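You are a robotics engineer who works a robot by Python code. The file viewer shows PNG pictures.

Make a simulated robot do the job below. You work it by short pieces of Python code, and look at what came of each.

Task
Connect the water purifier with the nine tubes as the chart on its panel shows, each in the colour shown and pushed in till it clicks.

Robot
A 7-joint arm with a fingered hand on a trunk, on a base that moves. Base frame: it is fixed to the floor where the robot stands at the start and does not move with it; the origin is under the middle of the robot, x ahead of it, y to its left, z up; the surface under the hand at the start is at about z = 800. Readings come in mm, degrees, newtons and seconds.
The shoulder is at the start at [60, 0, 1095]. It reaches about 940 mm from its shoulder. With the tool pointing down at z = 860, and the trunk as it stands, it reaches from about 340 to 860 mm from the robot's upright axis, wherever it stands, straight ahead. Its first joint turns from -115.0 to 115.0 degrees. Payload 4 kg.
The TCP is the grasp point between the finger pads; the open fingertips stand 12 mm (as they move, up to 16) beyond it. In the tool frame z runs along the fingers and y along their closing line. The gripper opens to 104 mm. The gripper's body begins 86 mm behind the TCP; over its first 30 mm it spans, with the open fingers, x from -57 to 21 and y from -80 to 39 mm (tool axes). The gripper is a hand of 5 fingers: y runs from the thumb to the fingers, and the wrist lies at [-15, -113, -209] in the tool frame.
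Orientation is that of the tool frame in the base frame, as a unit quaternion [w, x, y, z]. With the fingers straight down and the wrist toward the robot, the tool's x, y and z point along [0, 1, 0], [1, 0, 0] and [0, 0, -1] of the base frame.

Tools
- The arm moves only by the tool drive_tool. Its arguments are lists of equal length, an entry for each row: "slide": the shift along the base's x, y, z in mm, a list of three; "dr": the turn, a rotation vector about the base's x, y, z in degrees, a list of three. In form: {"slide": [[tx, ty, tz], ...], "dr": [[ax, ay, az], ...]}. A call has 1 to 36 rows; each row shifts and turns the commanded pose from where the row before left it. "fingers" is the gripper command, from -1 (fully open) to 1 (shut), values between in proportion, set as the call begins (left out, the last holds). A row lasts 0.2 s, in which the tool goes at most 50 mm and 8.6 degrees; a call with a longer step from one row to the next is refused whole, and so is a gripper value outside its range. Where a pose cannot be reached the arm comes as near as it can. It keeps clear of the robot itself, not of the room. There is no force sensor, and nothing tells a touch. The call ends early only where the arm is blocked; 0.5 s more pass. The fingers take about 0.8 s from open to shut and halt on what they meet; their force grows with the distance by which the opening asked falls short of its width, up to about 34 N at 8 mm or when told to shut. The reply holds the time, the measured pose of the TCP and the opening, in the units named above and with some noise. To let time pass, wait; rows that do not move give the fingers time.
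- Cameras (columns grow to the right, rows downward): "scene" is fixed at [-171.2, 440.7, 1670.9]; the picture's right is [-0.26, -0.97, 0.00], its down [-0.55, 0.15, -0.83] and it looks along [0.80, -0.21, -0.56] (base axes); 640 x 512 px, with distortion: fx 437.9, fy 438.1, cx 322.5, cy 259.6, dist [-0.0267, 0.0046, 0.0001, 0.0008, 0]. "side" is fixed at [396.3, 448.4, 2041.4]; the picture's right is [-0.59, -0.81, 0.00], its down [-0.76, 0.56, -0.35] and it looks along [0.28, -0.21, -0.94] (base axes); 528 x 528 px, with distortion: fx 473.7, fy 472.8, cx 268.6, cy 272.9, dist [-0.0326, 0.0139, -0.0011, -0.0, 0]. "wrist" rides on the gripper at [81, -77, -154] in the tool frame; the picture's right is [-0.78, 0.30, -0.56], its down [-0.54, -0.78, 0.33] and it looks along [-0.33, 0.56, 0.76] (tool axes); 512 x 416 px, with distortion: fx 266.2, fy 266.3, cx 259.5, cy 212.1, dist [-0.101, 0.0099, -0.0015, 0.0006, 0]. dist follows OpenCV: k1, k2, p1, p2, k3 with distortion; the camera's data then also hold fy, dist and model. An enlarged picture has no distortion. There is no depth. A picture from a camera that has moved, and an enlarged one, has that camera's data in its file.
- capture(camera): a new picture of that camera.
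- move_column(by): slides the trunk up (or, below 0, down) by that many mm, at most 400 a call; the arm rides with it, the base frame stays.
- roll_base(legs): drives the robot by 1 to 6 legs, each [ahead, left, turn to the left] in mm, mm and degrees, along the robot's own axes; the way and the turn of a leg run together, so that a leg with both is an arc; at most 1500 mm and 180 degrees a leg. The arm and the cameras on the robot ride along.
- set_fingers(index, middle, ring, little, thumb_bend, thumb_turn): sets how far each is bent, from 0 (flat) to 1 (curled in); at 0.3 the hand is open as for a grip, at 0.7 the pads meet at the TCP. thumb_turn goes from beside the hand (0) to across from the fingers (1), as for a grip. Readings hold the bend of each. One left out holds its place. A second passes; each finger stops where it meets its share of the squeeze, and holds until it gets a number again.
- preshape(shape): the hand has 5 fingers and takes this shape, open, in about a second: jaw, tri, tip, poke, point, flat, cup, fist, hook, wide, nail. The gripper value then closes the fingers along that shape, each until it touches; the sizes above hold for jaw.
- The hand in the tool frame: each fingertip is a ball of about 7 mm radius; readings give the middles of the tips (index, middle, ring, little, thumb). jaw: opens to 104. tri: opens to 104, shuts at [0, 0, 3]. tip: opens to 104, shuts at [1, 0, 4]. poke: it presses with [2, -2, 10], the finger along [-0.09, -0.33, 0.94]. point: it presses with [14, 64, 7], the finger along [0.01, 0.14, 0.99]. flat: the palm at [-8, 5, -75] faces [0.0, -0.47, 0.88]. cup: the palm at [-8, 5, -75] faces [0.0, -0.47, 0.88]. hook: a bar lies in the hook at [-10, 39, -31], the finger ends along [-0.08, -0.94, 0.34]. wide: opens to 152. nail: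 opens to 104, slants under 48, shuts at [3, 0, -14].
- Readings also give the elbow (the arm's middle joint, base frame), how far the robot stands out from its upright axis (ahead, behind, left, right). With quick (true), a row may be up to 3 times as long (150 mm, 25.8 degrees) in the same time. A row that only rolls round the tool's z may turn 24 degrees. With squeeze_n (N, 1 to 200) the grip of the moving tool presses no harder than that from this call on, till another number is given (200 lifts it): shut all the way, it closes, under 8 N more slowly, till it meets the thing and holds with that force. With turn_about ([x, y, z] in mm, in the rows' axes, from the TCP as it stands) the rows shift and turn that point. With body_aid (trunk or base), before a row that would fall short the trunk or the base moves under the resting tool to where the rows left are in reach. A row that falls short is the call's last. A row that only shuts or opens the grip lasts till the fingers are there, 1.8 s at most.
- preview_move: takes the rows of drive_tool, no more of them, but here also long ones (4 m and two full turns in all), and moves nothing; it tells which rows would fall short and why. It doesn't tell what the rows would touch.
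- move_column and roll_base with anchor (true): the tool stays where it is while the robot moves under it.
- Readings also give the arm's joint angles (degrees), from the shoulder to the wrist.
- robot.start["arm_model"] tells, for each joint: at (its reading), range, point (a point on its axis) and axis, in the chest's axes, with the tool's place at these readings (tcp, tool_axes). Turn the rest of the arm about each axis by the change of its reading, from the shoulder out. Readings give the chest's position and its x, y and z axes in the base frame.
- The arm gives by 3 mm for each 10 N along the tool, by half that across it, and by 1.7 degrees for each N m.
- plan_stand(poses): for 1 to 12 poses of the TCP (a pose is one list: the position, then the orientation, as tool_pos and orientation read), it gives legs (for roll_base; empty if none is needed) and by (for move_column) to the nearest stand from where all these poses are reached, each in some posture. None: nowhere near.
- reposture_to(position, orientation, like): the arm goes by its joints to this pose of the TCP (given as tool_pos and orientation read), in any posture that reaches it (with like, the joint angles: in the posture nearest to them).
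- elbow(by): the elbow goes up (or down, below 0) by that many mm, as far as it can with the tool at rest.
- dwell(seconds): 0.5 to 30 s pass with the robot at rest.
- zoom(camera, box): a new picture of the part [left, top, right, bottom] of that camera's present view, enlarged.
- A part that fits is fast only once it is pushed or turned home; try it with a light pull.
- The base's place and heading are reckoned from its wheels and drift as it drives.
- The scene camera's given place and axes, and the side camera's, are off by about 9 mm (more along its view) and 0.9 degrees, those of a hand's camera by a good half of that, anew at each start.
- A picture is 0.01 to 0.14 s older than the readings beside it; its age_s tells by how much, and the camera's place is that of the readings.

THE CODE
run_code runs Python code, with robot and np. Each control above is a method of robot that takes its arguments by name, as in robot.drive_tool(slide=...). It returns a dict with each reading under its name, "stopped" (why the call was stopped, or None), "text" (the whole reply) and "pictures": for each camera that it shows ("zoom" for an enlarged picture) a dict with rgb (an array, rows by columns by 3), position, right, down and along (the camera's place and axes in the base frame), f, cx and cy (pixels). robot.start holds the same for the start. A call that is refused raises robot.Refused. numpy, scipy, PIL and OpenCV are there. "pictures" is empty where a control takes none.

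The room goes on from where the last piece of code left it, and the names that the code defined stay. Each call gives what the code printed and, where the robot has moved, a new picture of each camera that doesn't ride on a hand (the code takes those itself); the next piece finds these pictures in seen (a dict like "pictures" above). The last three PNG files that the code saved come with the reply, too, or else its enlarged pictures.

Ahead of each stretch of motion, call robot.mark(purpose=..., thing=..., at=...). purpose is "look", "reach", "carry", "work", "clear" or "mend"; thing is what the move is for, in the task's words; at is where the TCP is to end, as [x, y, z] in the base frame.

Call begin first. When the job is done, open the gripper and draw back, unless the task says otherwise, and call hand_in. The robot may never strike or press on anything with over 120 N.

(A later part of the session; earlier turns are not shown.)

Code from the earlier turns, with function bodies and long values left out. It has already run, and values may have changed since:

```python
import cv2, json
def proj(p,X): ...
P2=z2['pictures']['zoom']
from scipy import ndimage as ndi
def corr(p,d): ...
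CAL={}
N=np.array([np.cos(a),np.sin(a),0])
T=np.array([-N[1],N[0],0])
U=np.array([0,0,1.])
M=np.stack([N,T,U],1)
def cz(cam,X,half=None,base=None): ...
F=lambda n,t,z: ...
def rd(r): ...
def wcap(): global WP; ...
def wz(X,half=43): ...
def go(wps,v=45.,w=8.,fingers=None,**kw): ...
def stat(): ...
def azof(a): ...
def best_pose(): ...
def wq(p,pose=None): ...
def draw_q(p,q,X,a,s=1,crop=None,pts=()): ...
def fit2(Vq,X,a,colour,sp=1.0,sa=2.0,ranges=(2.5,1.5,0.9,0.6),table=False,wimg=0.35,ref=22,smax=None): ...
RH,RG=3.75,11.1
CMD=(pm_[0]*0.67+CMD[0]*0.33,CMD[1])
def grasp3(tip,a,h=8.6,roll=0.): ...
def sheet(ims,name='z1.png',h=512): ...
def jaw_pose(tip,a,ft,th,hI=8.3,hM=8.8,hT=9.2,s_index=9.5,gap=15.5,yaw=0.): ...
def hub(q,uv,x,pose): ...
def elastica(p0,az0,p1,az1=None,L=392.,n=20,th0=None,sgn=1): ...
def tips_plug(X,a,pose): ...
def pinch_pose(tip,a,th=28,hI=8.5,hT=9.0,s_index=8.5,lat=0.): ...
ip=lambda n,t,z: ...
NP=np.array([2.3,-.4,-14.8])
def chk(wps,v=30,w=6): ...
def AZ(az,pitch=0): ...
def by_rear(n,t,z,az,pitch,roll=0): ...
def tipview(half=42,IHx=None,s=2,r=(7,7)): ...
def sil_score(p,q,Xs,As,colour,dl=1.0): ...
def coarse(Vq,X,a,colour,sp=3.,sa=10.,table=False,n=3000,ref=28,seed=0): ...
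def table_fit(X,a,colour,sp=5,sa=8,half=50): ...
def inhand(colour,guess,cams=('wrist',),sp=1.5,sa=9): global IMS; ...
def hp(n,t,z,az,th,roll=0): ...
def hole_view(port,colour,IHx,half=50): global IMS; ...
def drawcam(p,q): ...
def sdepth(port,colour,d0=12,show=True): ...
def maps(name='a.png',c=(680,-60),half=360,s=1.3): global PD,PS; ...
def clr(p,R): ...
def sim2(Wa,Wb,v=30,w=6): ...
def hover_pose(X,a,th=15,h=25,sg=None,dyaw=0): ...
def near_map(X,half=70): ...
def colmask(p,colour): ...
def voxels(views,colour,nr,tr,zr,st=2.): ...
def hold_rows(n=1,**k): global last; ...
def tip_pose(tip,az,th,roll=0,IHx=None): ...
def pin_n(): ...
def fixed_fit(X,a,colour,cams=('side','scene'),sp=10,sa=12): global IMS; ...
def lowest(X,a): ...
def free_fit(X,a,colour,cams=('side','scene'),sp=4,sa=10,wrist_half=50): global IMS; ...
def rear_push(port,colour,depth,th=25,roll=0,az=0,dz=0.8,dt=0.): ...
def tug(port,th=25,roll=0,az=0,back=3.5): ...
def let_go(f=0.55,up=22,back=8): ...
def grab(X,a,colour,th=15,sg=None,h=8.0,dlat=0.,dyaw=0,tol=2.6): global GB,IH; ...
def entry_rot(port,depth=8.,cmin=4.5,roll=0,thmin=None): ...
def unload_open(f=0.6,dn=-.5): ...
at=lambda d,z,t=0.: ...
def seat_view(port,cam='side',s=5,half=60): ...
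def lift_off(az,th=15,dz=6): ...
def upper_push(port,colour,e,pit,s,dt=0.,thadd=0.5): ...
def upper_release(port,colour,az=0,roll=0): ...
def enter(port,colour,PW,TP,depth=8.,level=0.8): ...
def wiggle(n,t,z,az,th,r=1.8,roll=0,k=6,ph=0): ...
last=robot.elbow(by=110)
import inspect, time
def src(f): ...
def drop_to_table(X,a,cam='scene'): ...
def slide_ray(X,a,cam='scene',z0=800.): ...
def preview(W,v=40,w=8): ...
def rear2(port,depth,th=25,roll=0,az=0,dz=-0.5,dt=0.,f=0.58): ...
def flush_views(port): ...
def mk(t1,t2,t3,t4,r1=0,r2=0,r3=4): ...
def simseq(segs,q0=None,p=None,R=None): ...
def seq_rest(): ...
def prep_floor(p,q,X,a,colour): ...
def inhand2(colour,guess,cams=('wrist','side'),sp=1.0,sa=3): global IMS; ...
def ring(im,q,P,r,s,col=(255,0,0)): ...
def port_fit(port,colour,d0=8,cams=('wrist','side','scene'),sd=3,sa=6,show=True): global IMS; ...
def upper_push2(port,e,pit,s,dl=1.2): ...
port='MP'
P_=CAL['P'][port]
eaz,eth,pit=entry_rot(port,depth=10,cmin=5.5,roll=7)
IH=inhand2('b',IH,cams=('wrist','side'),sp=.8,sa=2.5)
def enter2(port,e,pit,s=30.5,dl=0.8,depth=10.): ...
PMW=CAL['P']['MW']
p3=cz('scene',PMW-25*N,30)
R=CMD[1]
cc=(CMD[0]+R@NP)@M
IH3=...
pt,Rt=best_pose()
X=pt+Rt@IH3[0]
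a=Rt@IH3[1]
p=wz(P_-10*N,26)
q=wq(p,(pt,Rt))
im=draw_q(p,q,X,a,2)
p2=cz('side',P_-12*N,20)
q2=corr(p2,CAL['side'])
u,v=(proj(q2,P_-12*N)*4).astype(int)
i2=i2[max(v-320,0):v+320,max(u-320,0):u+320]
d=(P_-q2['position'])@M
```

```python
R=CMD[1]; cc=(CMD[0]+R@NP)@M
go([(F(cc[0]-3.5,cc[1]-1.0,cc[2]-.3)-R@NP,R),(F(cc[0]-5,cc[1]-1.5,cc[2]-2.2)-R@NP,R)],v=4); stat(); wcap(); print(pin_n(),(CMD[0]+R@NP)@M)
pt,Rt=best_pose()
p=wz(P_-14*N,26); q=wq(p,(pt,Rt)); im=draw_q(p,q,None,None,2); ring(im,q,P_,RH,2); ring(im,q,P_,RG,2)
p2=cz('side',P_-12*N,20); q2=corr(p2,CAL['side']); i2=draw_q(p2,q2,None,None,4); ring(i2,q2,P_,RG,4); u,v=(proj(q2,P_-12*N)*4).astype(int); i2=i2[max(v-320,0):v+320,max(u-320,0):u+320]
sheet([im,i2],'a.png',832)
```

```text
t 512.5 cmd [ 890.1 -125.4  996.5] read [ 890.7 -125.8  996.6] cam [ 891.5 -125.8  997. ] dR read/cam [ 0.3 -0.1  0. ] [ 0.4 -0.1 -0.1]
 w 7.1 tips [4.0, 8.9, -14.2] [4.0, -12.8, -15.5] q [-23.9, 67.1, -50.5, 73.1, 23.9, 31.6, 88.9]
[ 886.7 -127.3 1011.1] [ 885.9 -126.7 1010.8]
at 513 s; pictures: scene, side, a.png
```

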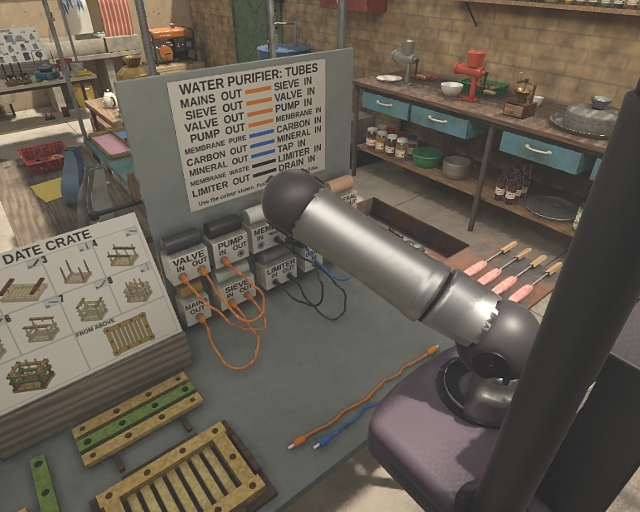

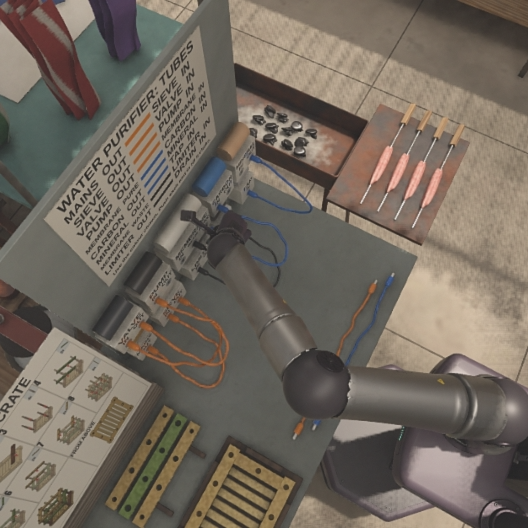

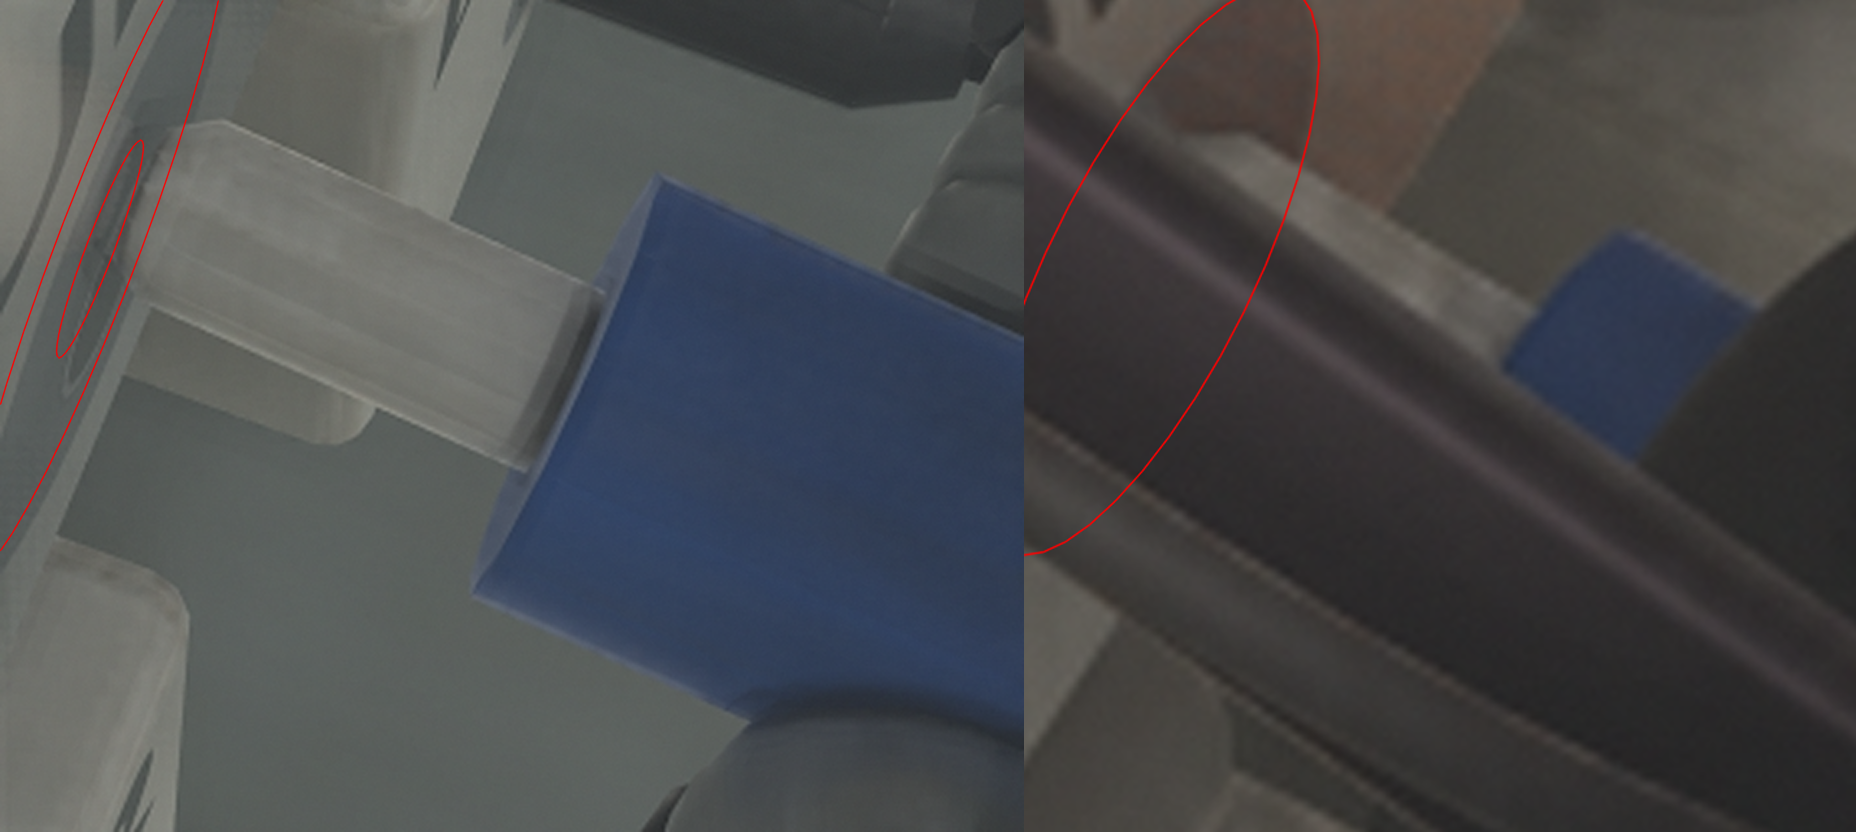

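```python
def gradimg(p,s=0.8):
    im=ndi.gaussian_filter(np.log(p['rgb'].astype(float)+10),(s,s,0)); return np.gradient(im,axis=1),np.gradient(im,axis=0)
def curve_score(G,uv,nn,cap=.05):
    gx=np.stack([ndi.map_coordinates(G[0][...,k],uv[:,::-1].T,order=1,mode='constant') for k in range(3)],1); gy=np.stack([ndi.map_coordinates(G[1][...,k],uv[:,::-1].T,order=1,mode='constant') for k in range(3)],1)
    g=np.linalg.norm(gx*nn[:,:1]+gy*nn[:,1:],axis=1); return np.tanh(g/cap)
def polyl(q,P3):
    uv=proj(q,P3); d=np.gradient(uv,axis=0); nn=np.stack([d[:,1],-d[:,0]],1); return uv,nn/np.linalg.norm(nn,axis=1)[:,None]
def plug_curves(q,X,a,smax=23,rs=7.3,rp=3.15):
    V=X-15*a-q['position']; V/=np.linalg.norm(V); E=np.cross(a,V); E/=np.linalg.norm(E); Gd=np.cross(E,a); Gd*=np.sign(Gd@V); out=[]
    for sg in(-1,1):
        out.append(polyl(q,X-np.linspace(2,13,14)[:,None]*a+sg*rp*E)); out.append(polyl(q,X-np.linspace(16,smax,12)[:,None]*a+sg*rs*E))
    arc=lambda th:X-15.1*a+7.3*(np.outer(np.sin(th),E)+np.outer(np.cos(th),Gd))
    if a@V<0:
        out.append(polyl(q,arc(np.radians(np.linspace(105,255,24)))))
        for sg in(-1,1): out.append(polyl(q,arc(sg*np.radians(np.linspace(32,75,10)))))
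    else: out.append(polyl(q,arc(np.radians(np.linspace(105,255,24)))))
    return np.vstack([o[0] for o in out]),np.vstack([o[1] for o in out])
def reg_ring(p,q,P,maxd=2.5,mask=None):
    G=gradimg(p); th=np.linspace(0,2*np.pi,90); C=np.outer(np.cos(th),T)+np.outer(np.sin(th),U); sc=q['f']/((P-q['position'])@q['along'])
    cs=[polyl(q,P+r*C) for r in (RH,RG)]; uv=np.vstack([c[0] for c in cs]); nn=np.vstack([c[1] for c in cs]); best=np.zeros(2)
    for st,n in ((maxd*sc/25,25),(maxd*sc/100,4)):
        c=[best+np.array([i,j])*st for i in range(-n,n+1) for j in range(-n,n+1)]; s=[curve_score(G,uv+d,nn).mean() for d in c]; best=c[int(np.argmax(s))]
    q=dict(q); sh=-(best[0]*q['right']+best[1]*q['down'])/sc; q['position']=q['position']+sh; print('ring shift',sh@M,round(max(s),2)); return q
from scipy.optimize import minimize
def rim_fit(p,q,X,a,zc,sg=28):
    """pose with the axis' height at the pinch held at zc"""
    G=gradimg(p,1.0); best=None; rng=np.random.default_rng(0); g0=(X-sg*a)@M
    def pose(x):
        aa=AZ(x[2])*np.cos(np.radians(x[3]))+U*np.sin(np.radians(x[3])); return F(x[0],x[1],zc)+sg*aa,aa
    def cost(x):
        return -curve_score(G,*plug_curves(q,*pose(x),rs=7.3*x[4],rp=3.15*x[5])).mean()
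    x0=np.array([g0[0],g0[1],azof(a),np.degrees(np.arcsin(a[2])),1,1]); S=np.array([1,1,2,3,.01,.02])
    xs=x0+rng.normal(size=(1500,6))*S
    for it in range(6):
        cs=np.array([cost(x) for x in xs]); top=xs[np.argsort(cs)[:15]]; xs=top[rng.integers(0,15,400)]+rng.normal(size=(400,6))*S*.25*.7**it; xs[:15]=top
    x=top[0]; return (*pose(x),x,-cs.min())
wcap(); pt,Rt=best_pose()
p=wz(P_-12*N,32); q=wq(p,(pt,Rt)); qr=reg_ring(p,q,P_)
X0=P_+F(-1.2,-2,1); a0=AZ(-5)*np.cos(.1)+U*np.sin(.1)
p2=cz('side',P_-12*N,20); q2=corr(p2,CAL['side']); ims=[]
for zc in (1011.5,1013,1014.5):
    Xr,ar,x,s=rim_fit(p,qr,X0+U*(zc-1013)+T*.33*(zc-1013),a0,zc); print(zc,'tip-port',(Xr-P_)@M,x[2:].round(2),round(s,2))
    i2=draw_q(p2,q2,Xr,ar,4); ring(i2,q2,P_,RG,4); u,v=(proj(q2,P_-12*N)*4).astype(int); ims.append(i2[max(v-320,0):v+100,max(u-320,0):u+320])
    if zc==1013:
        im=draw_q(p,qr,None,None,2); ring(im,qr,P_,RH,2); ring(im,qr,P_,RG,2)
        for uv in plug_curves(qr,Xr,ar)[0]: cv2.circle(im,tuple(((uv+.5)*2-.5).round().astype(int)),1,(0,255,0),-1)
sheet([im],'z1.png',832); sheet(ims,'a.png',420)
```

```text
ring shift [ 0.3 -0.3  0.2] 0.6
1011.5 tip-port [-0.3 -2.9 -0.6] [-2.2  6.8  1.   1. ] 0.9
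1013 tip-port [-0.6 -3.  -1.1] [-3.4  2.5  1.   1. ] 0.91
1014.5 tip-port [-0.6 -2.5  0.5] [-3.5  2.8  1.   1. ] 0.92
at 513 s; pictures: z1.png, a.png
```

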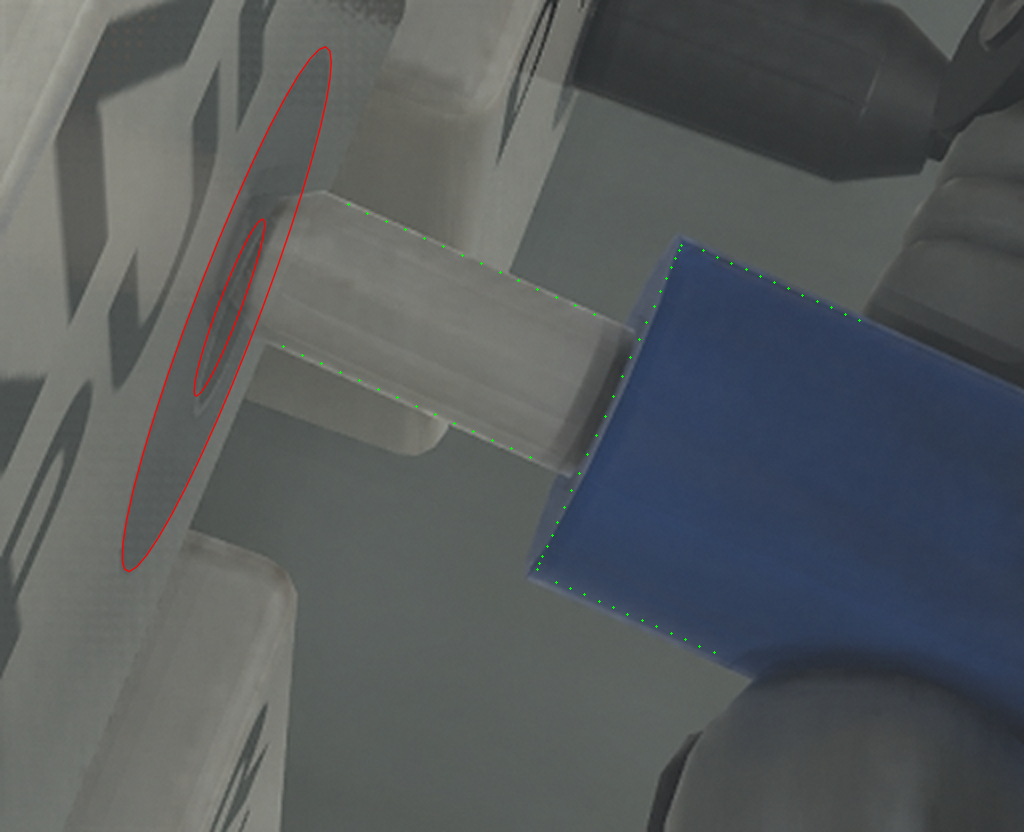

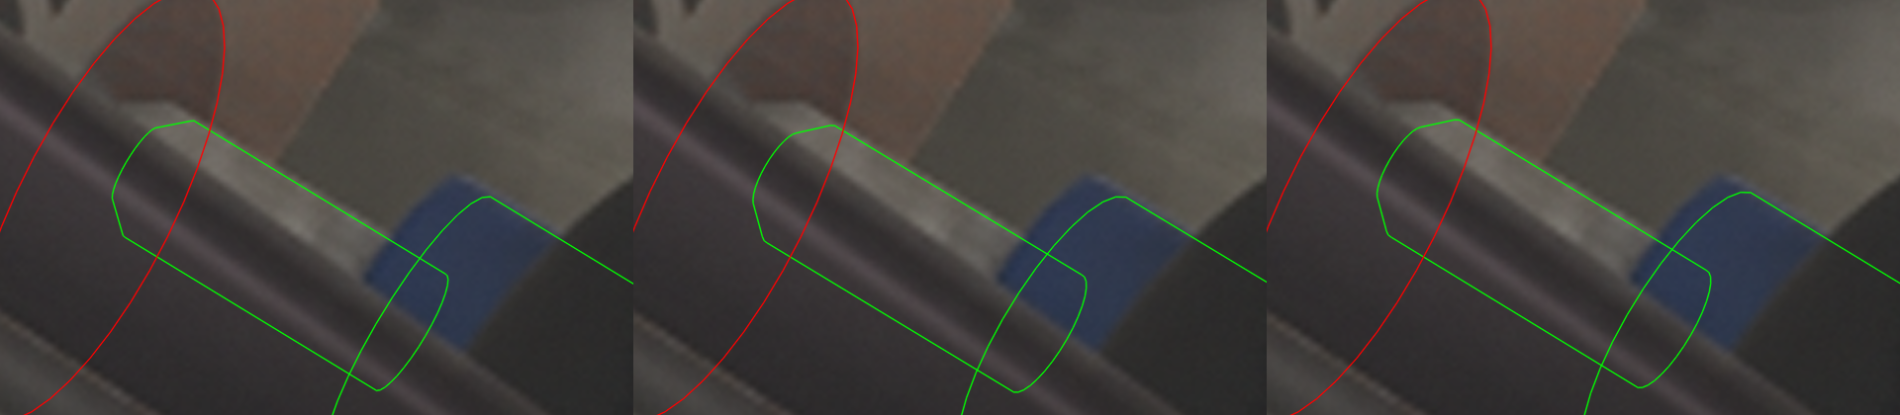

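```python
robot.mark(purpose='work',thing='blue tube into MEMBRANE PURE',at=list(map(float,CMD[0]+N*9)))
R=CMD[1]; cc=(CMD[0]+R@NP)@M
at=lambda d,t,z:(F(cc[0]+d,cc[1]+t,cc[2]+z)-R@NP,R)
go([at(-1.8,.8,-1.),at(-1.2,2.0,-2.5)],v=2); stat(); wcap(); print(pin_n(),(CMD[0]+R@NP)@M)
pt,Rt=best_pose()
p=wz(P_-12*N,32); q=wq(p,(pt,Rt)); qr=reg_ring(p,q,P_); im=draw_q(p,qr,None,None,2); ring(im,qr,P_,RH,2); ring(im,qr,P_,RG,2)
p2=cz('side',P_-12*N,20); q2=corr(p2,CAL['side']); i2=draw_q(p2,q2,P_-1.5*N,N,4); ring(i2,q2,P_,RG,4); u,v=(proj(q2,P_-12*N)*4).astype(int); i2=i2[max(v-320,0):v+320,max(u-320,0):u+320]
sheet([im,i2],'a.png',832)
```

```text
t 514.7 cmd [ 888.9 -123.4  994. ] read [ 889.6 -124.8  994.8] cam [ 889.8 -124.4  994.5] dR read/cam [ 0.3 -0.1  0. ] [ 0.2  0.  -0.1]
 w 7.0 tips [4.0, 8.9, -14.2] [4.4, -14.2, -15.3] q [-24.2, 67.2, -50.4, 73.6, 23.9, 31.3, 89.0]
[ 885.5 -126.  1009. ] [ 884.7 -124.7 1008.3]
ring shift [ 0.  -0.1  0.1] 0.56
at 518 s; pictures: scene, side, a.png
```

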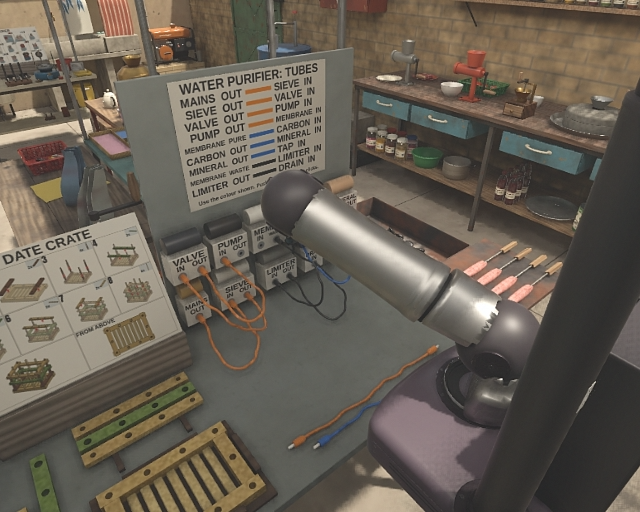

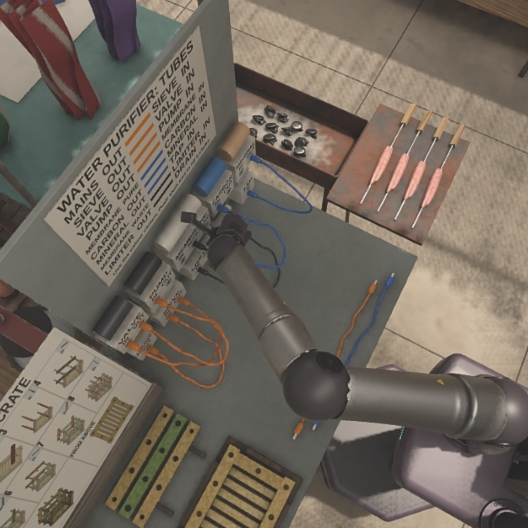

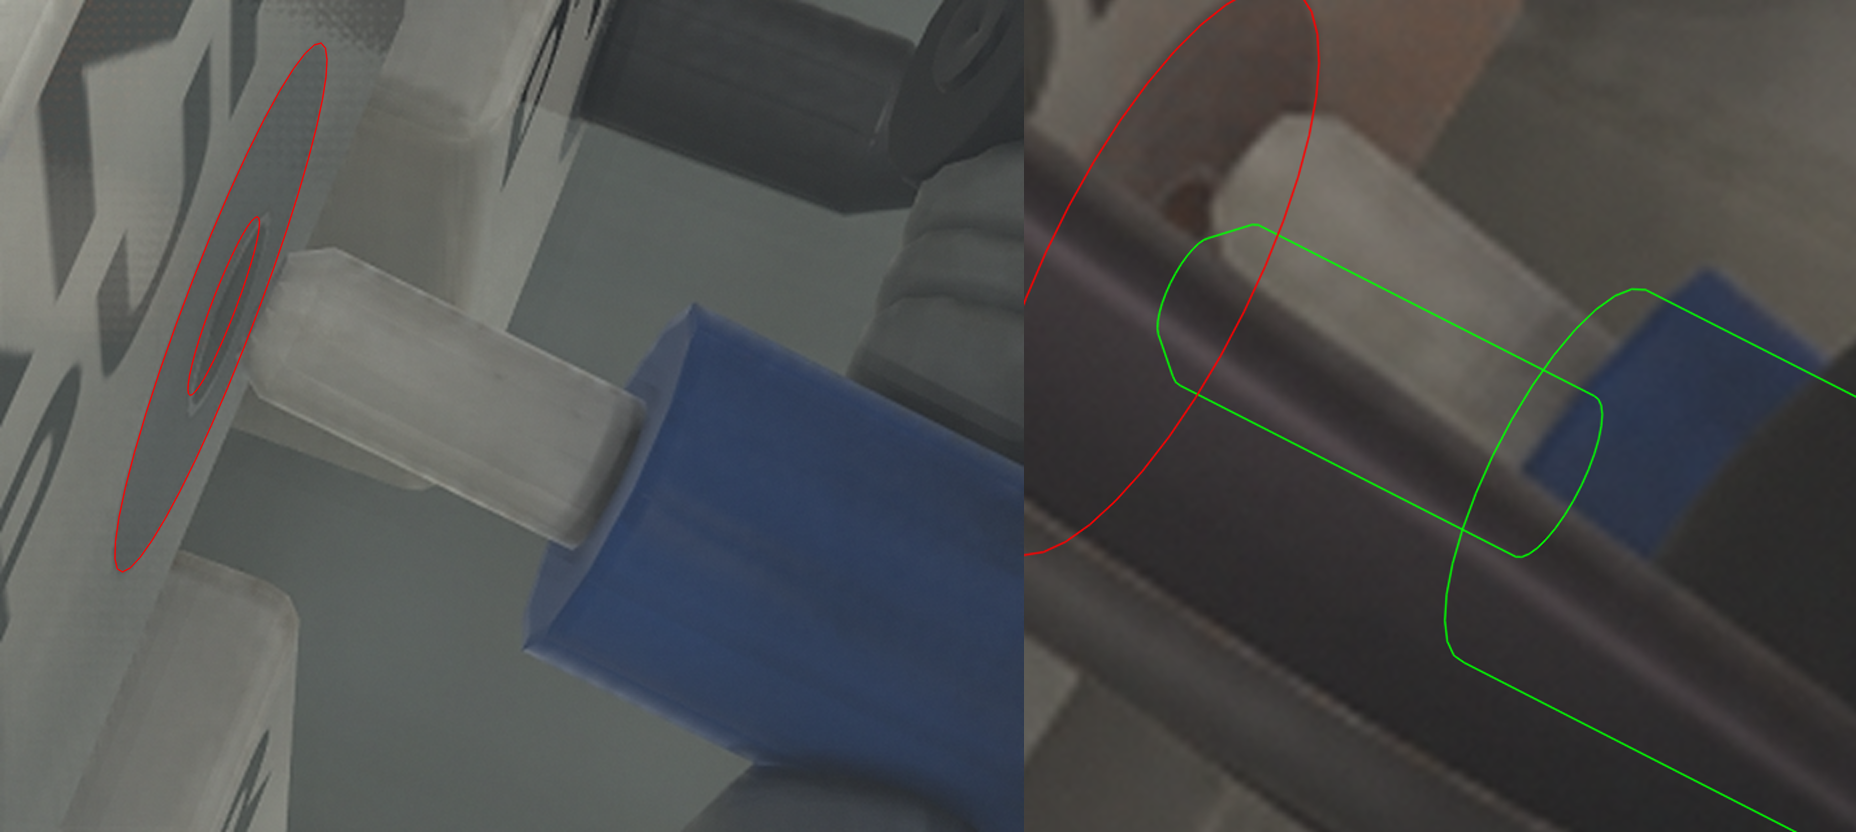

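```python
def pair(c=None,half=40):
    c=P_-14*N if c is None else c
    p=wz(c,half); p2=cz('side',c,20); wcap(); return p,p2
p,p2=pair(); pt,Rt=best_pose(); q=wq(p,(pt,Rt)); q2=corr(p2,CAL['side'])
im=draw_q(p,q,None,None,2); ring(im,q,P_,RH,2); ring(im,q,P_,RG,2)
i2=draw_q(p2,q2,P_-1.5*N,N,4); ring(i2,q2,P_,RG,4); u,v=(proj(q2,P_-12*N)*4).astype(int); i2=i2[max(v-320,0):v+320,max(u-320,0):u+320]
sheet([im,i2],'a.png',832); stat()
```

```text
t 514.7 cmd [ 888.9 -123.4  994. ] read [ 889.6 -124.8  994.8] cam [ 889.8 -124.4  994.6] dR read/cam [ 0.3 -0.1  0. ] [ 0.2 -0.  -0.1]
 w 7.0 tips [4.0, 8.9, -14.2] [4.4, -14.2, -15.3] q [-24.2, 67.2, -50.4, 73.6, 23.9, 31.3, 89.0]
at 518 s; pictures: a.png
```

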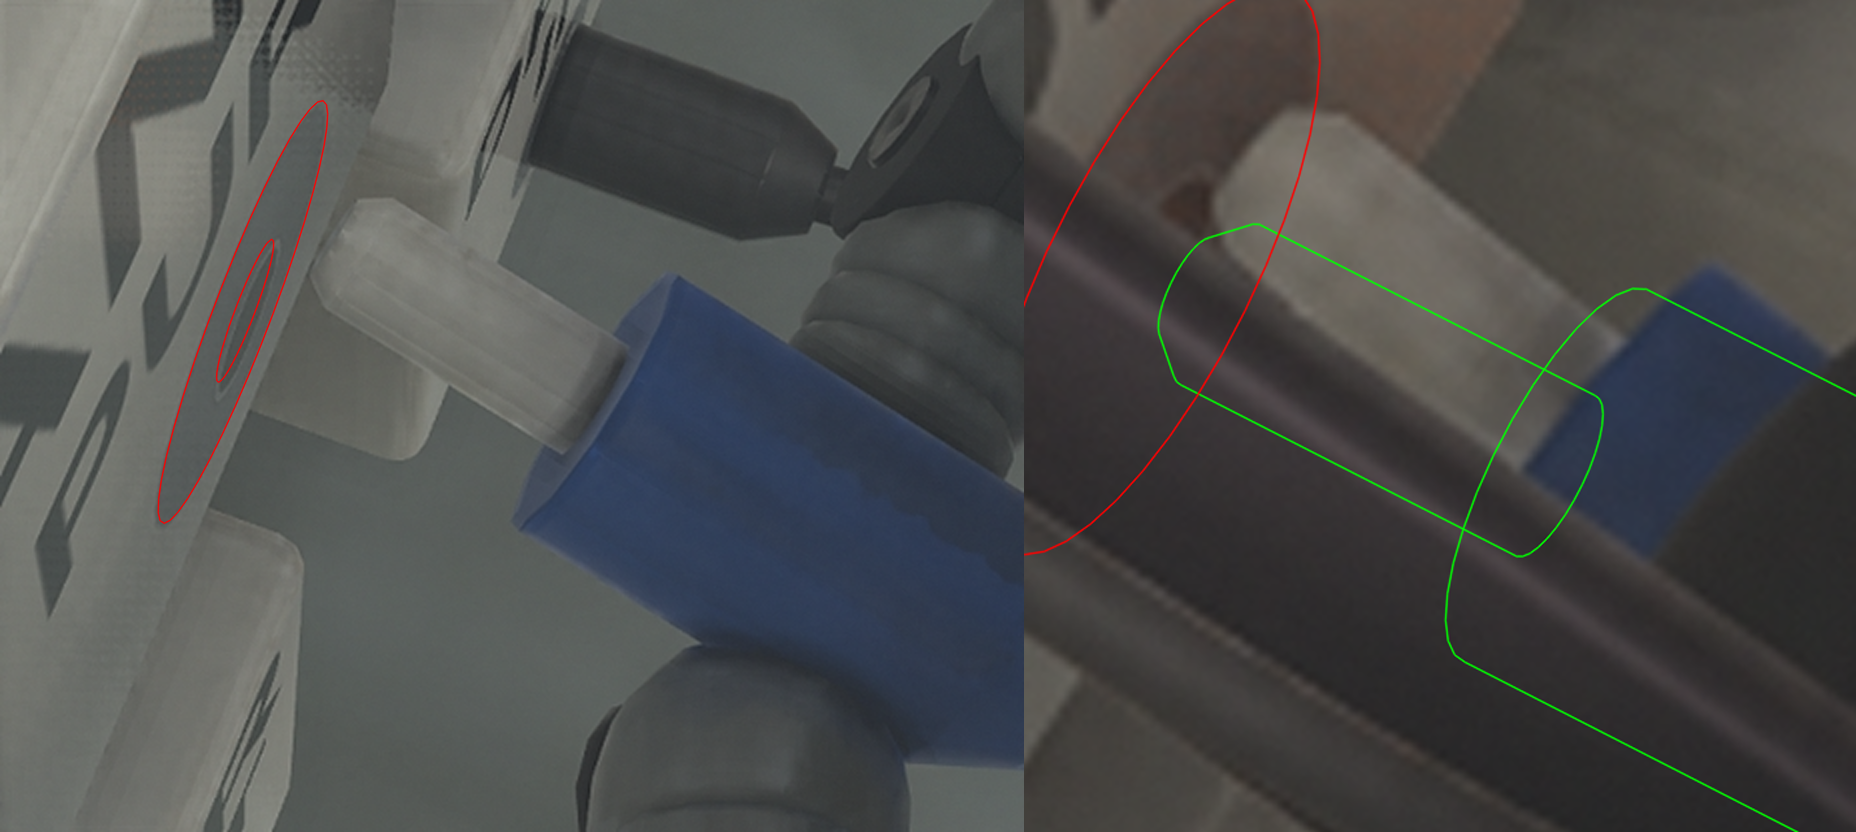

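```python
def rim_fit2(Vq,X,a,sg=28,sp=1.5,sa=4,smaxs=(26,20),n=1200):
    Gs=[gradimg(p,1.0) for p,q in Vq]; rng=np.random.default_rng(0); g0=(X-sg*a)@M
    def pose(x):
        aa=AZ(x[3])*np.cos(np.radians(x[4]))+U*np.sin(np.radians(x[4])); return F(*x[:3])+sg*aa,aa
    def tipc(q,Xc,ac):
        V=Xc-q['position']; V/=np.linalg.norm(V); E=np.cross(ac,V); E/=np.linalg.norm(E); Gd=np.cross(E,ac); Gd*=np.sign(Gd@V); fw=Gd*(-np.sign(ac@V))
        th=np.linspace(-1,1,8); return polyl(q,Xc+2.0*(np.outer(np.sin(th),E)+np.outer(np.cos(th),fw)))
    def cost(x):
        Xc,ac=pose(x); s=0
        for (p,q),G,sm in zip(Vq,Gs,smaxs):
            s+=curve_score(G,*plug_curves(q,Xc,ac,smax=sm),cap=.08).mean()+.15*curve_score(G,*tipc(q,Xc,ac),cap=.08).mean()
        return -s
    x0=np.array([*g0,azof(a),np.degrees(np.arcsin(a[2]))]); S=np.array([sp,sp,sp,sa,sa]); xs=x0+rng.normal(size=(n,5))*S
    for it in range(8):
        cs=np.array([cost(x) for x in xs]); top=xs[np.argsort(cs)[:15]]; xs=top[rng.integers(0,15,250)]+rng.normal(size=(250,5))*S*.3*.7**it; xs[:15]=top
    return (*pose(top[0]),top[0],-cs.min())
X0=P_+F(-2.5,-3,2); a0=AZ(-9)*np.cos(.24)+U*np.sin(.24)
qr=reg_ring(p,q,P_); Vq=[(p,qr),(p2,q2)]
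Xc,ac,b=coarse(Vq,X0,a0,'b',2,5); Xh,ah,inf=fit2(Vq,Xc,ac,'b',2,6,ranges=(1.5,1,.7,.5))
print('fit2',(Xh-P_)@M,azof(ah),np.degrees(np.arcsin(ah[2])),inf,'pinch axis',(Xh-28*ah)@M)
Xr,ar,x,s=rim_fit2(Vq,Xh,ah); print('rim',(Xr-P_)@M,x,s)
ft=np.array(last['fingertips']); print('tips',(pt+ft[0]@Rt.T)@M,(pt+ft[4]@Rt.T)@M)
im=draw_q(p,qr,Xr,ar,2); i2=draw_q(p2,q2,Xr,ar,4); u,v=(proj(q2,P_-12*N)*4).astype(int); i2=i2[max(v-320,0):v+320,max(u-320,0):u+320]
sheet([im,i2],'a.png',832)
```

```text
ring shift [-0.  -0.2  0.1] 0.58
fit2 [-3.3 -3.   6.5] -7.903130360485388 13.178842009743585 [(108, 157), (52, 124)] pinch axis [ 888.4 -126.5 1015.5]
rim [-3.3 -3.   6.6] [ 888.4 -126.4 1015.8   -8.    12.7] 1.719685555217825
tips [ 886.9 -134.8 1007.8] [ 887.1 -112.  1011.8]
at 518 s; pictures: a.png
```

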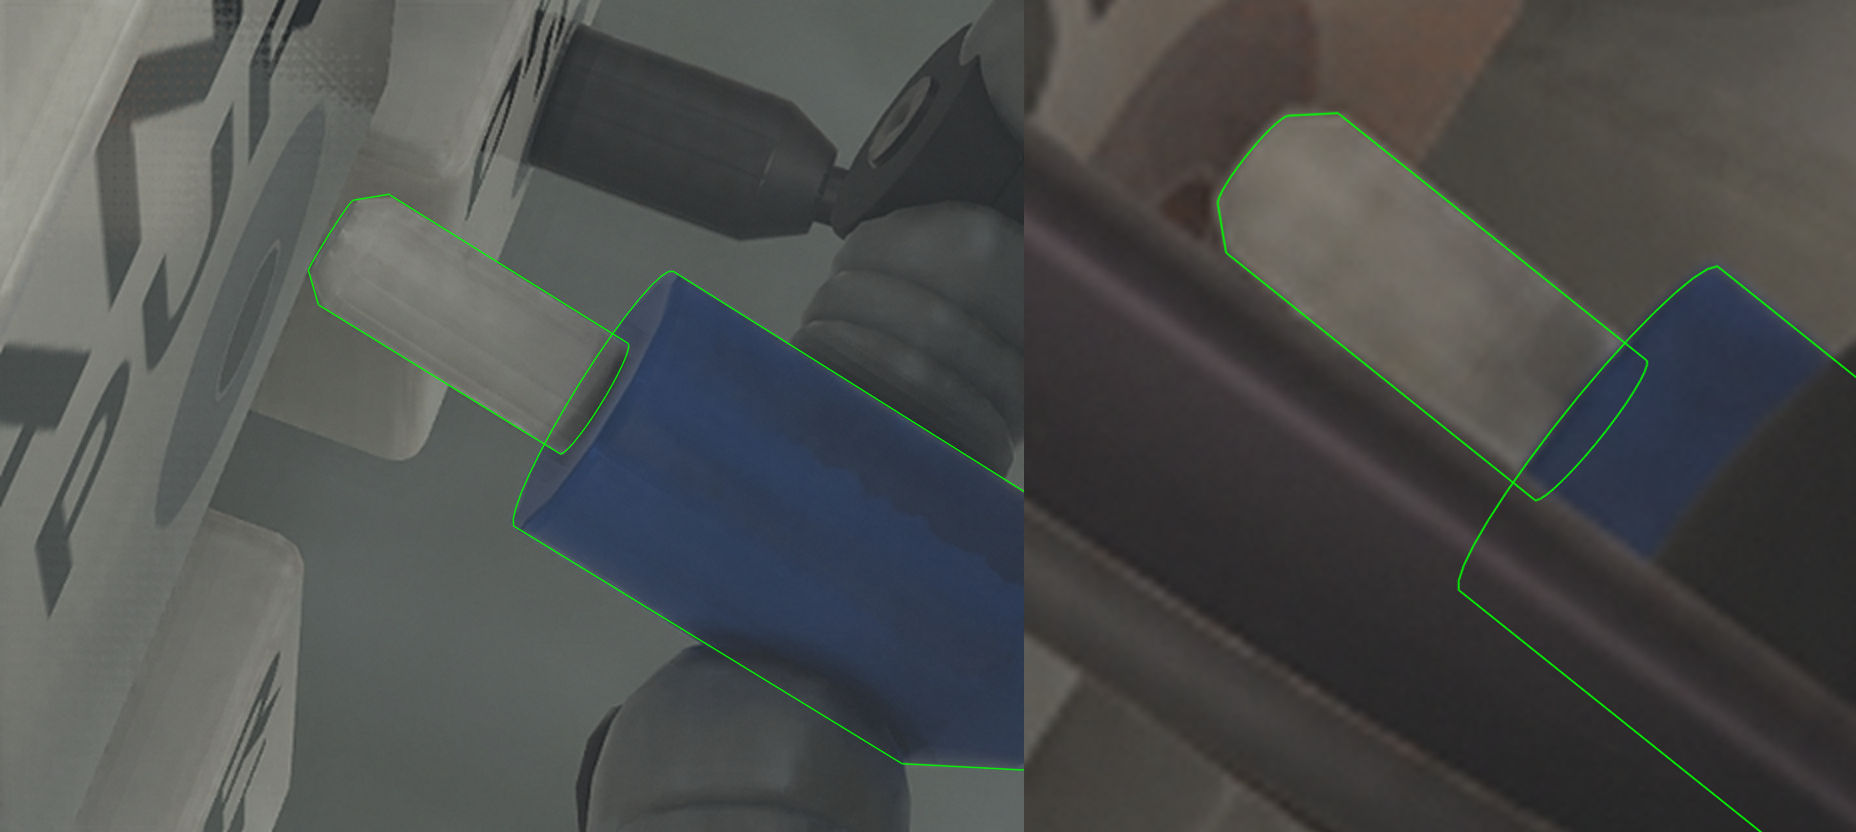

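```python
IH=(Rt.T@(Xr-pt),Rt.T@ar); off=(pt-CMD[0])@M; print('off',off)
R0=CMD[1]; haz,hth=eaz+4.5,eth-5.5
w=tip_pose(P_+F(-3.5,0.3,-0.7),haz,hth,7); w=(w[0]-F(*off)*.5,w[1]); print(azof(w[1]@IH[1]),np.degrees(np.arcsin((w[1]@IH[1])[2])),(w[0]+w[1]@NP)@M,clr(*w))
go([w],v=4,w=3); stat()
def settle(maxn=4):
    t0=None
    for i in range(maxn):
        time.sleep(1.0)
def measure2(X,a,colour='b',sp=1.5,sa=4,reg=True):
    global IMS,P2,Q2
    p,p2=pair(); pt,Rt=best_pose(); q=wq(p,(pt,Rt)); q2=corr(p2,CAL['side']); Vq=[(p,q),(p2,q2)]
    Xc,ac,b=coarse(Vq,X,a,colour,sp,sa); Xh,ah,inf=fit2(Vq,Xc,ac,colour,2,6,ranges=(1.5,1,.7,.5))
    ft=np.array(last['fingertips']); mid=(pt+(ft[0]+ft[4])/2@Rt.T)
    print('tip-port',(Xh-P_)@M,'az %.1f pitch %.1f'%(azof(ah),np.degrees(np.arcsin(ah[2]))),inf,'axis-tips',((Xh-((Xh-mid)@ah)*ah)-mid)@M,'s %.1f'%((Xh-mid)@ah))
    im=draw_q(p,q,Xh,ah,2); ring(im,q,P_,RH,2); i2=draw_q(p2,q2,Xh,ah,4); ring(i2,q2,P_,RH,4); u,v=(proj(q2,P_-12*N)*4).astype(int); i2=i2[max(v-320,0):v+320,max(u-320,0):u+320]
    IMS=[im,i2]; return Xh,ah,(Rt.T@(Xh-pt),Rt.T@ah)
time.sleep(3.0); wcap(); pt,Rt=best_pose()
Xh,ah,IH=measure2(pt+Rt@IH[0],Rt@IH[1]); sheet(IMS,'a.png',700)
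```

```text
off [ 0.6 -0.8  0.5]
-2.6657007710920957 7.3154235676456585 [ 883.3 -124.7 1004.2] {'cam': np.float64(45.75980528360924), 'wrist': np.float64(104.75064646621658), 'flange': np.float64(54.389717751790855), 'thumb': np.float64(35.99964645944749)}
t 518.7 cmd [ 886.  -123.1  989.5] read [ 884.9 -125.3  991.2] cam [ 885.8 -124.3  990. ] dR read/cam [ 0.  -0.1  0. ] [-0.  -0.1 -0.2]
 w 6.5 tips [4.0, 8.9, -14.2] [5.1, -13.5, -15.9] q [-21.6, 66.4, -47.7, 71.2, 21.8, 34.3, 82.4]
tip-port [-4.8 -0.   2.6] az -2.1 pitch 9.6 [(100, 156), (22, 124)] axis-tips [-1.2 -2.3  6.7] s 30.9
at 519 s; pictures: scene, side, a.png
```

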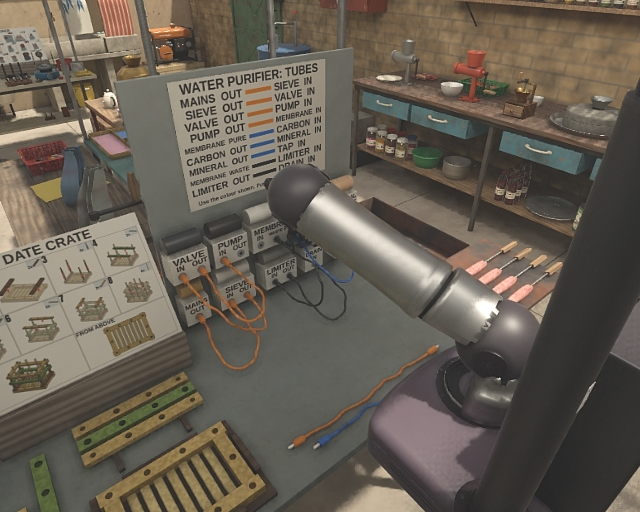

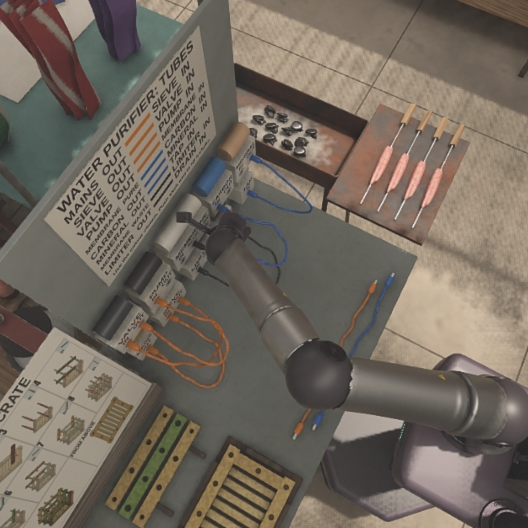

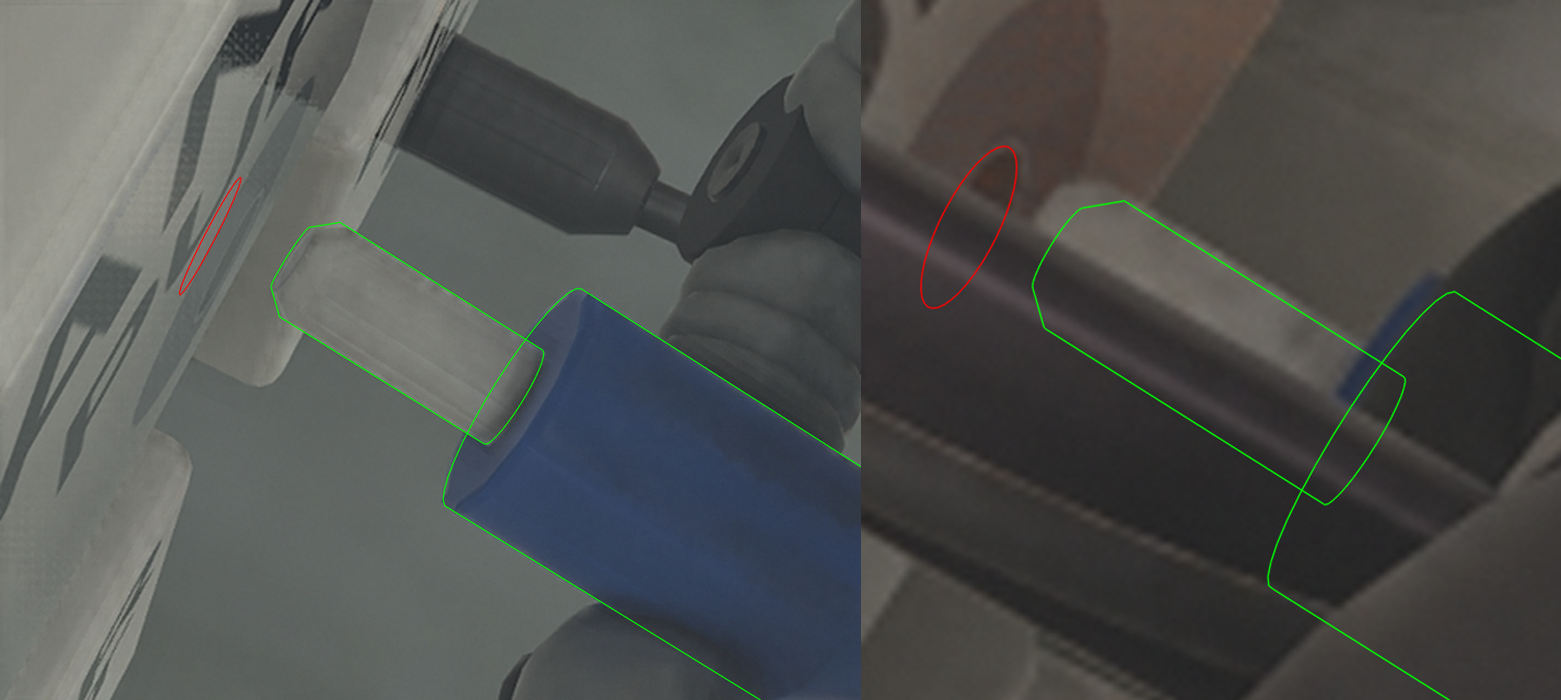

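```python
def measure3(X,a,colour='b',sp=1.5,sa=4):
    global IMS
    p,p2=pair(); pt,Rt=best_pose(); q0=wq(p,(pt,Rt)); q=reg_ring(p,q0,P_); sh=q['position']-q0['position']; X=X+sh; q2=corr(p2,CAL['side']); Vq=[(p,q),(p2,q2)]
    Xc,ac,b=coarse(Vq,X,a,colour,sp,sa); Xh,ah,inf=fit2(Vq,Xc,ac,colour,2,6,ranges=(1.5,1,.7,.5))
    ft=np.array(last['fingertips']); mid=(pt+sh+(ft[0]+ft[4])/2@Rt.T)
    print('tip-port',(Xh-P_)@M,'az %.1f pitch %.1f'%(azof(ah),np.degrees(np.arcsin(ah[2]))),inf,'axis-tips',((Xh-((Xh-mid)@ah)*ah)-mid)@M,'s %.1f'%((Xh-mid)@ah))
    im=draw_q(p,q,Xh,ah,2); ring(im,q,P_,RH,2); ring(im,q,P_,RG,2); i2=draw_q(p2,q2,Xh,ah,4); ring(i2,q2,P_,RH,4); u,v=(proj(q2,P_-12*N)*4).astype(int); i2=i2[max(v-320,0):v+320,max(u-320,0):u+320]
    IMS=[im,i2]; return Xh,ah,(Rt.T@(Xh-sh-pt),Rt.T@ah)
Xh,ah,IH=measure3(Xh,ah); sheet(IMS,'a.png',700)
```

```text
ring shift [-0.5  2.2 -1.1] 0.68
tip-port [-6.9  1.7 -0.2] az -3.2 pitch 6.6 [(95, 159), (3, 121)] axis-tips [-0.9 -2.2  6.8] s 28.8
at 519 s; pictures: a.png
```

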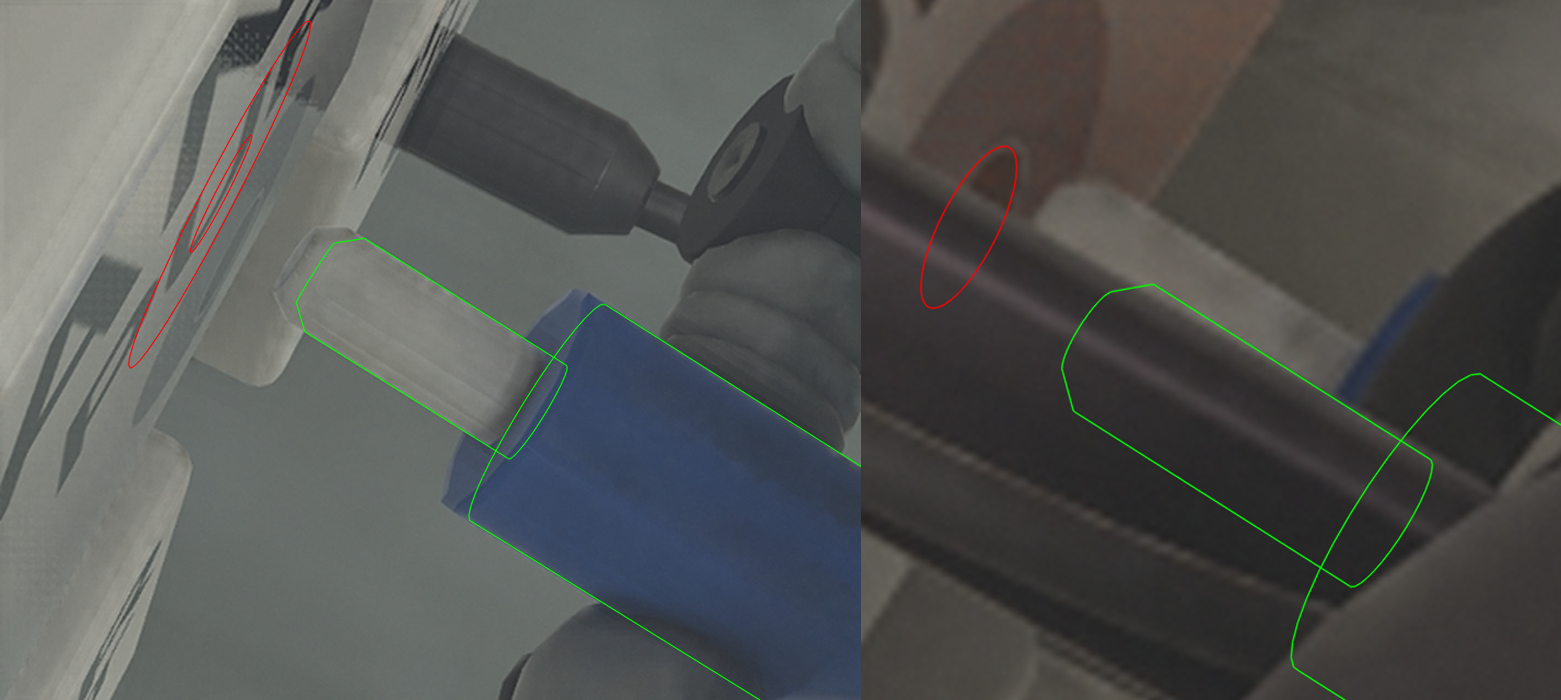

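```python
p,p2=pair(); pt,Rt=best_pose(); q0=wq(p,(pt,Rt)); q2=corr(p2,CAL['side'])
G=gradimg(p); th=np.linspace(0,2*np.pi,90); C=np.outer(np.cos(th),T)+np.outer(np.sin(th),U); sc=q0['f']/((P_-q0['position'])@q0['along'])
u0=proj(q0,P_); print(u0,sc)
d=np.array([134.7,154.2])-u0; q=dict(q0); sh=-(d[0]*q['right']+d[1]*q['down'])/sc; q['position']=q0['position']+sh; print(sh@M)
Vq=[(p,q),(p2,q2)]; X0=P_+F(-3.5,-.7,2.6); a0=AZ(-2.1)*np.cos(.167)+U*np.sin(.167)
Xh,ah,inf=fit2(Vq,X0,a0,'b',2,6,ranges=(1.,.7,.5)); print((Xh-P_)@M,azof(ah),np.degrees(np.arcsin(ah[2])),inf)
Xr,ar,x,s=rim_fit2(Vq,Xh,ah,sp=.8,sa=2,smaxs=(26,17)); print('rim',(Xr-P_)@M,x,s)
im=draw_q(p,q,Xr,ar,2); ring(im,q,P_,RH,2); ring(im,q,P_,RG,2); i2=draw_q(p2,q2,Xr,ar,4); ring(i2,q2,P_,RH,4); u,v=(proj(q2,P_-12*N)*4).astype(int); i2=i2[max(v-320,0):v+320,max(u-320,0):u+320]
sheet([im,i2],'a.png',700)
```

```text
[124.6 139.8] 10.38308335857349
[ 1.5 -0.7  0.3]
[-3.4 -0.7  3. ] -1.5416654832536438 10.681344663375649 [(101, 155), (39, 124)]
rim [-3.4 -0.9  2.5] [ 887.8 -127.3 1012.6   -1.7   10.8] 1.4244880508452042
at 519 s; pictures: a.png
```

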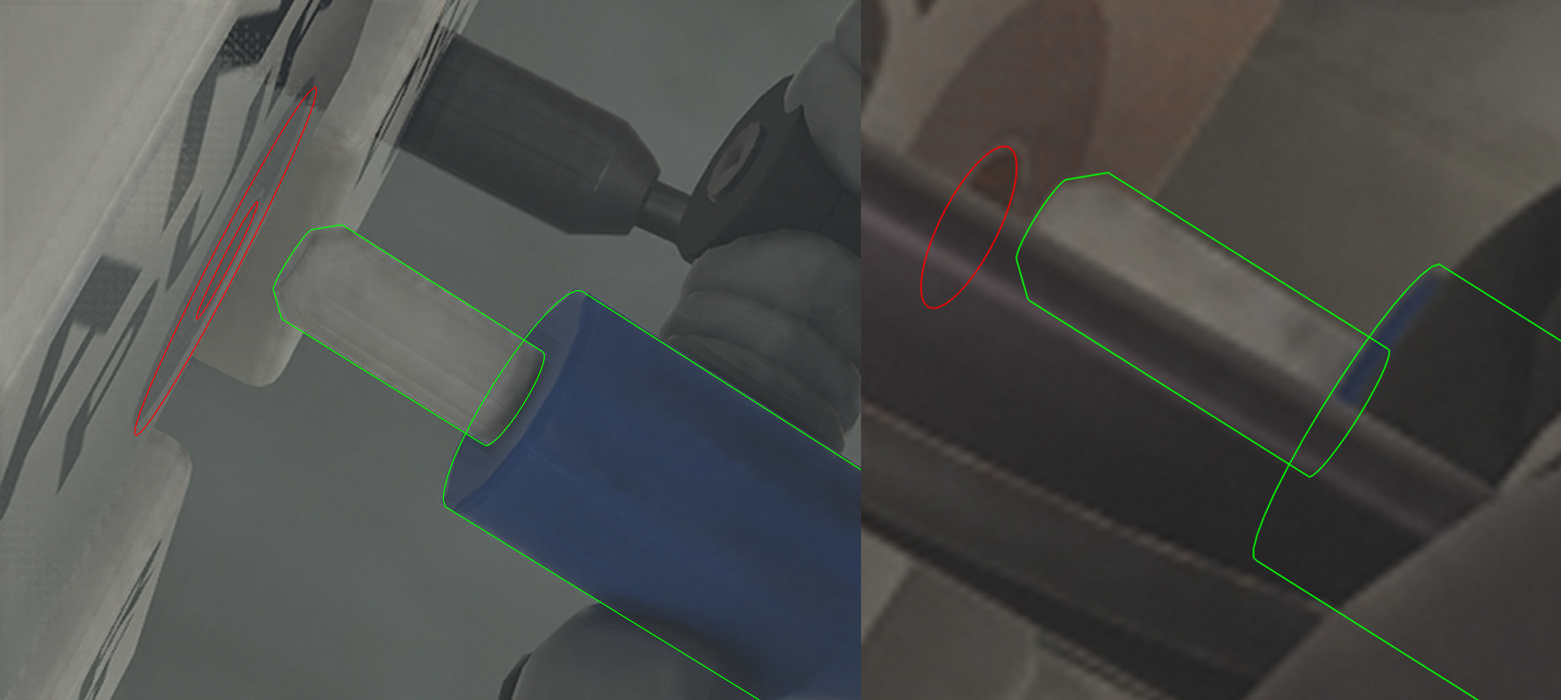

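```python
e=np.array([-3.5,-0.8,2.0]); base=CMD[0].copy(); R=CMD[1]
at=lambda d,t,z:(base+F(d-e[0],t-e[1],z-e[2]),R)
go([at(-2.2,0.2,-0.9),at(4.2,0.4,0.3)],v=2.6,w=2); stat(); wcap(); print(pin_n(),(CMD[0]+R@NP)@M)
p,p2=pair(); pt,Rt=best_pose(); q=wq(p,(pt,Rt)); q2=corr(p2,CAL['side'])
im=draw_q(p,q,None,None,2); i2=draw_q(p2,q2,None,None,4); ring(i2,q2,P_,RH,4); u,v=(proj(q2,P_-12*N)*4).astype(int); i2=i2[max(v-320,0):v+320,max(u-320,0):u+320]
sheet([im,i2],'a.png',700)
```

```text
t 520.8 cmd [ 893.7 -121.9  987.8] read [ 894.1 -124.3  987.8] cam [ 894.3 -122.   988.3] dR read/cam [ 0.  -0.1  0. ] [ 0.1 -0.1 -0.1]
 w 0.0 tips [3.8, 2.7, -13.4] [3.4, -6.8, -15.4] q [-21.0, 67.4, -47.7, 69.1, 21.8, 35.3, 83.0]
[ 891.4 -124.7 1002.7] [ 891.  -123.5 1002.5]
at 524 s; pictures: scene, side, a.png
```

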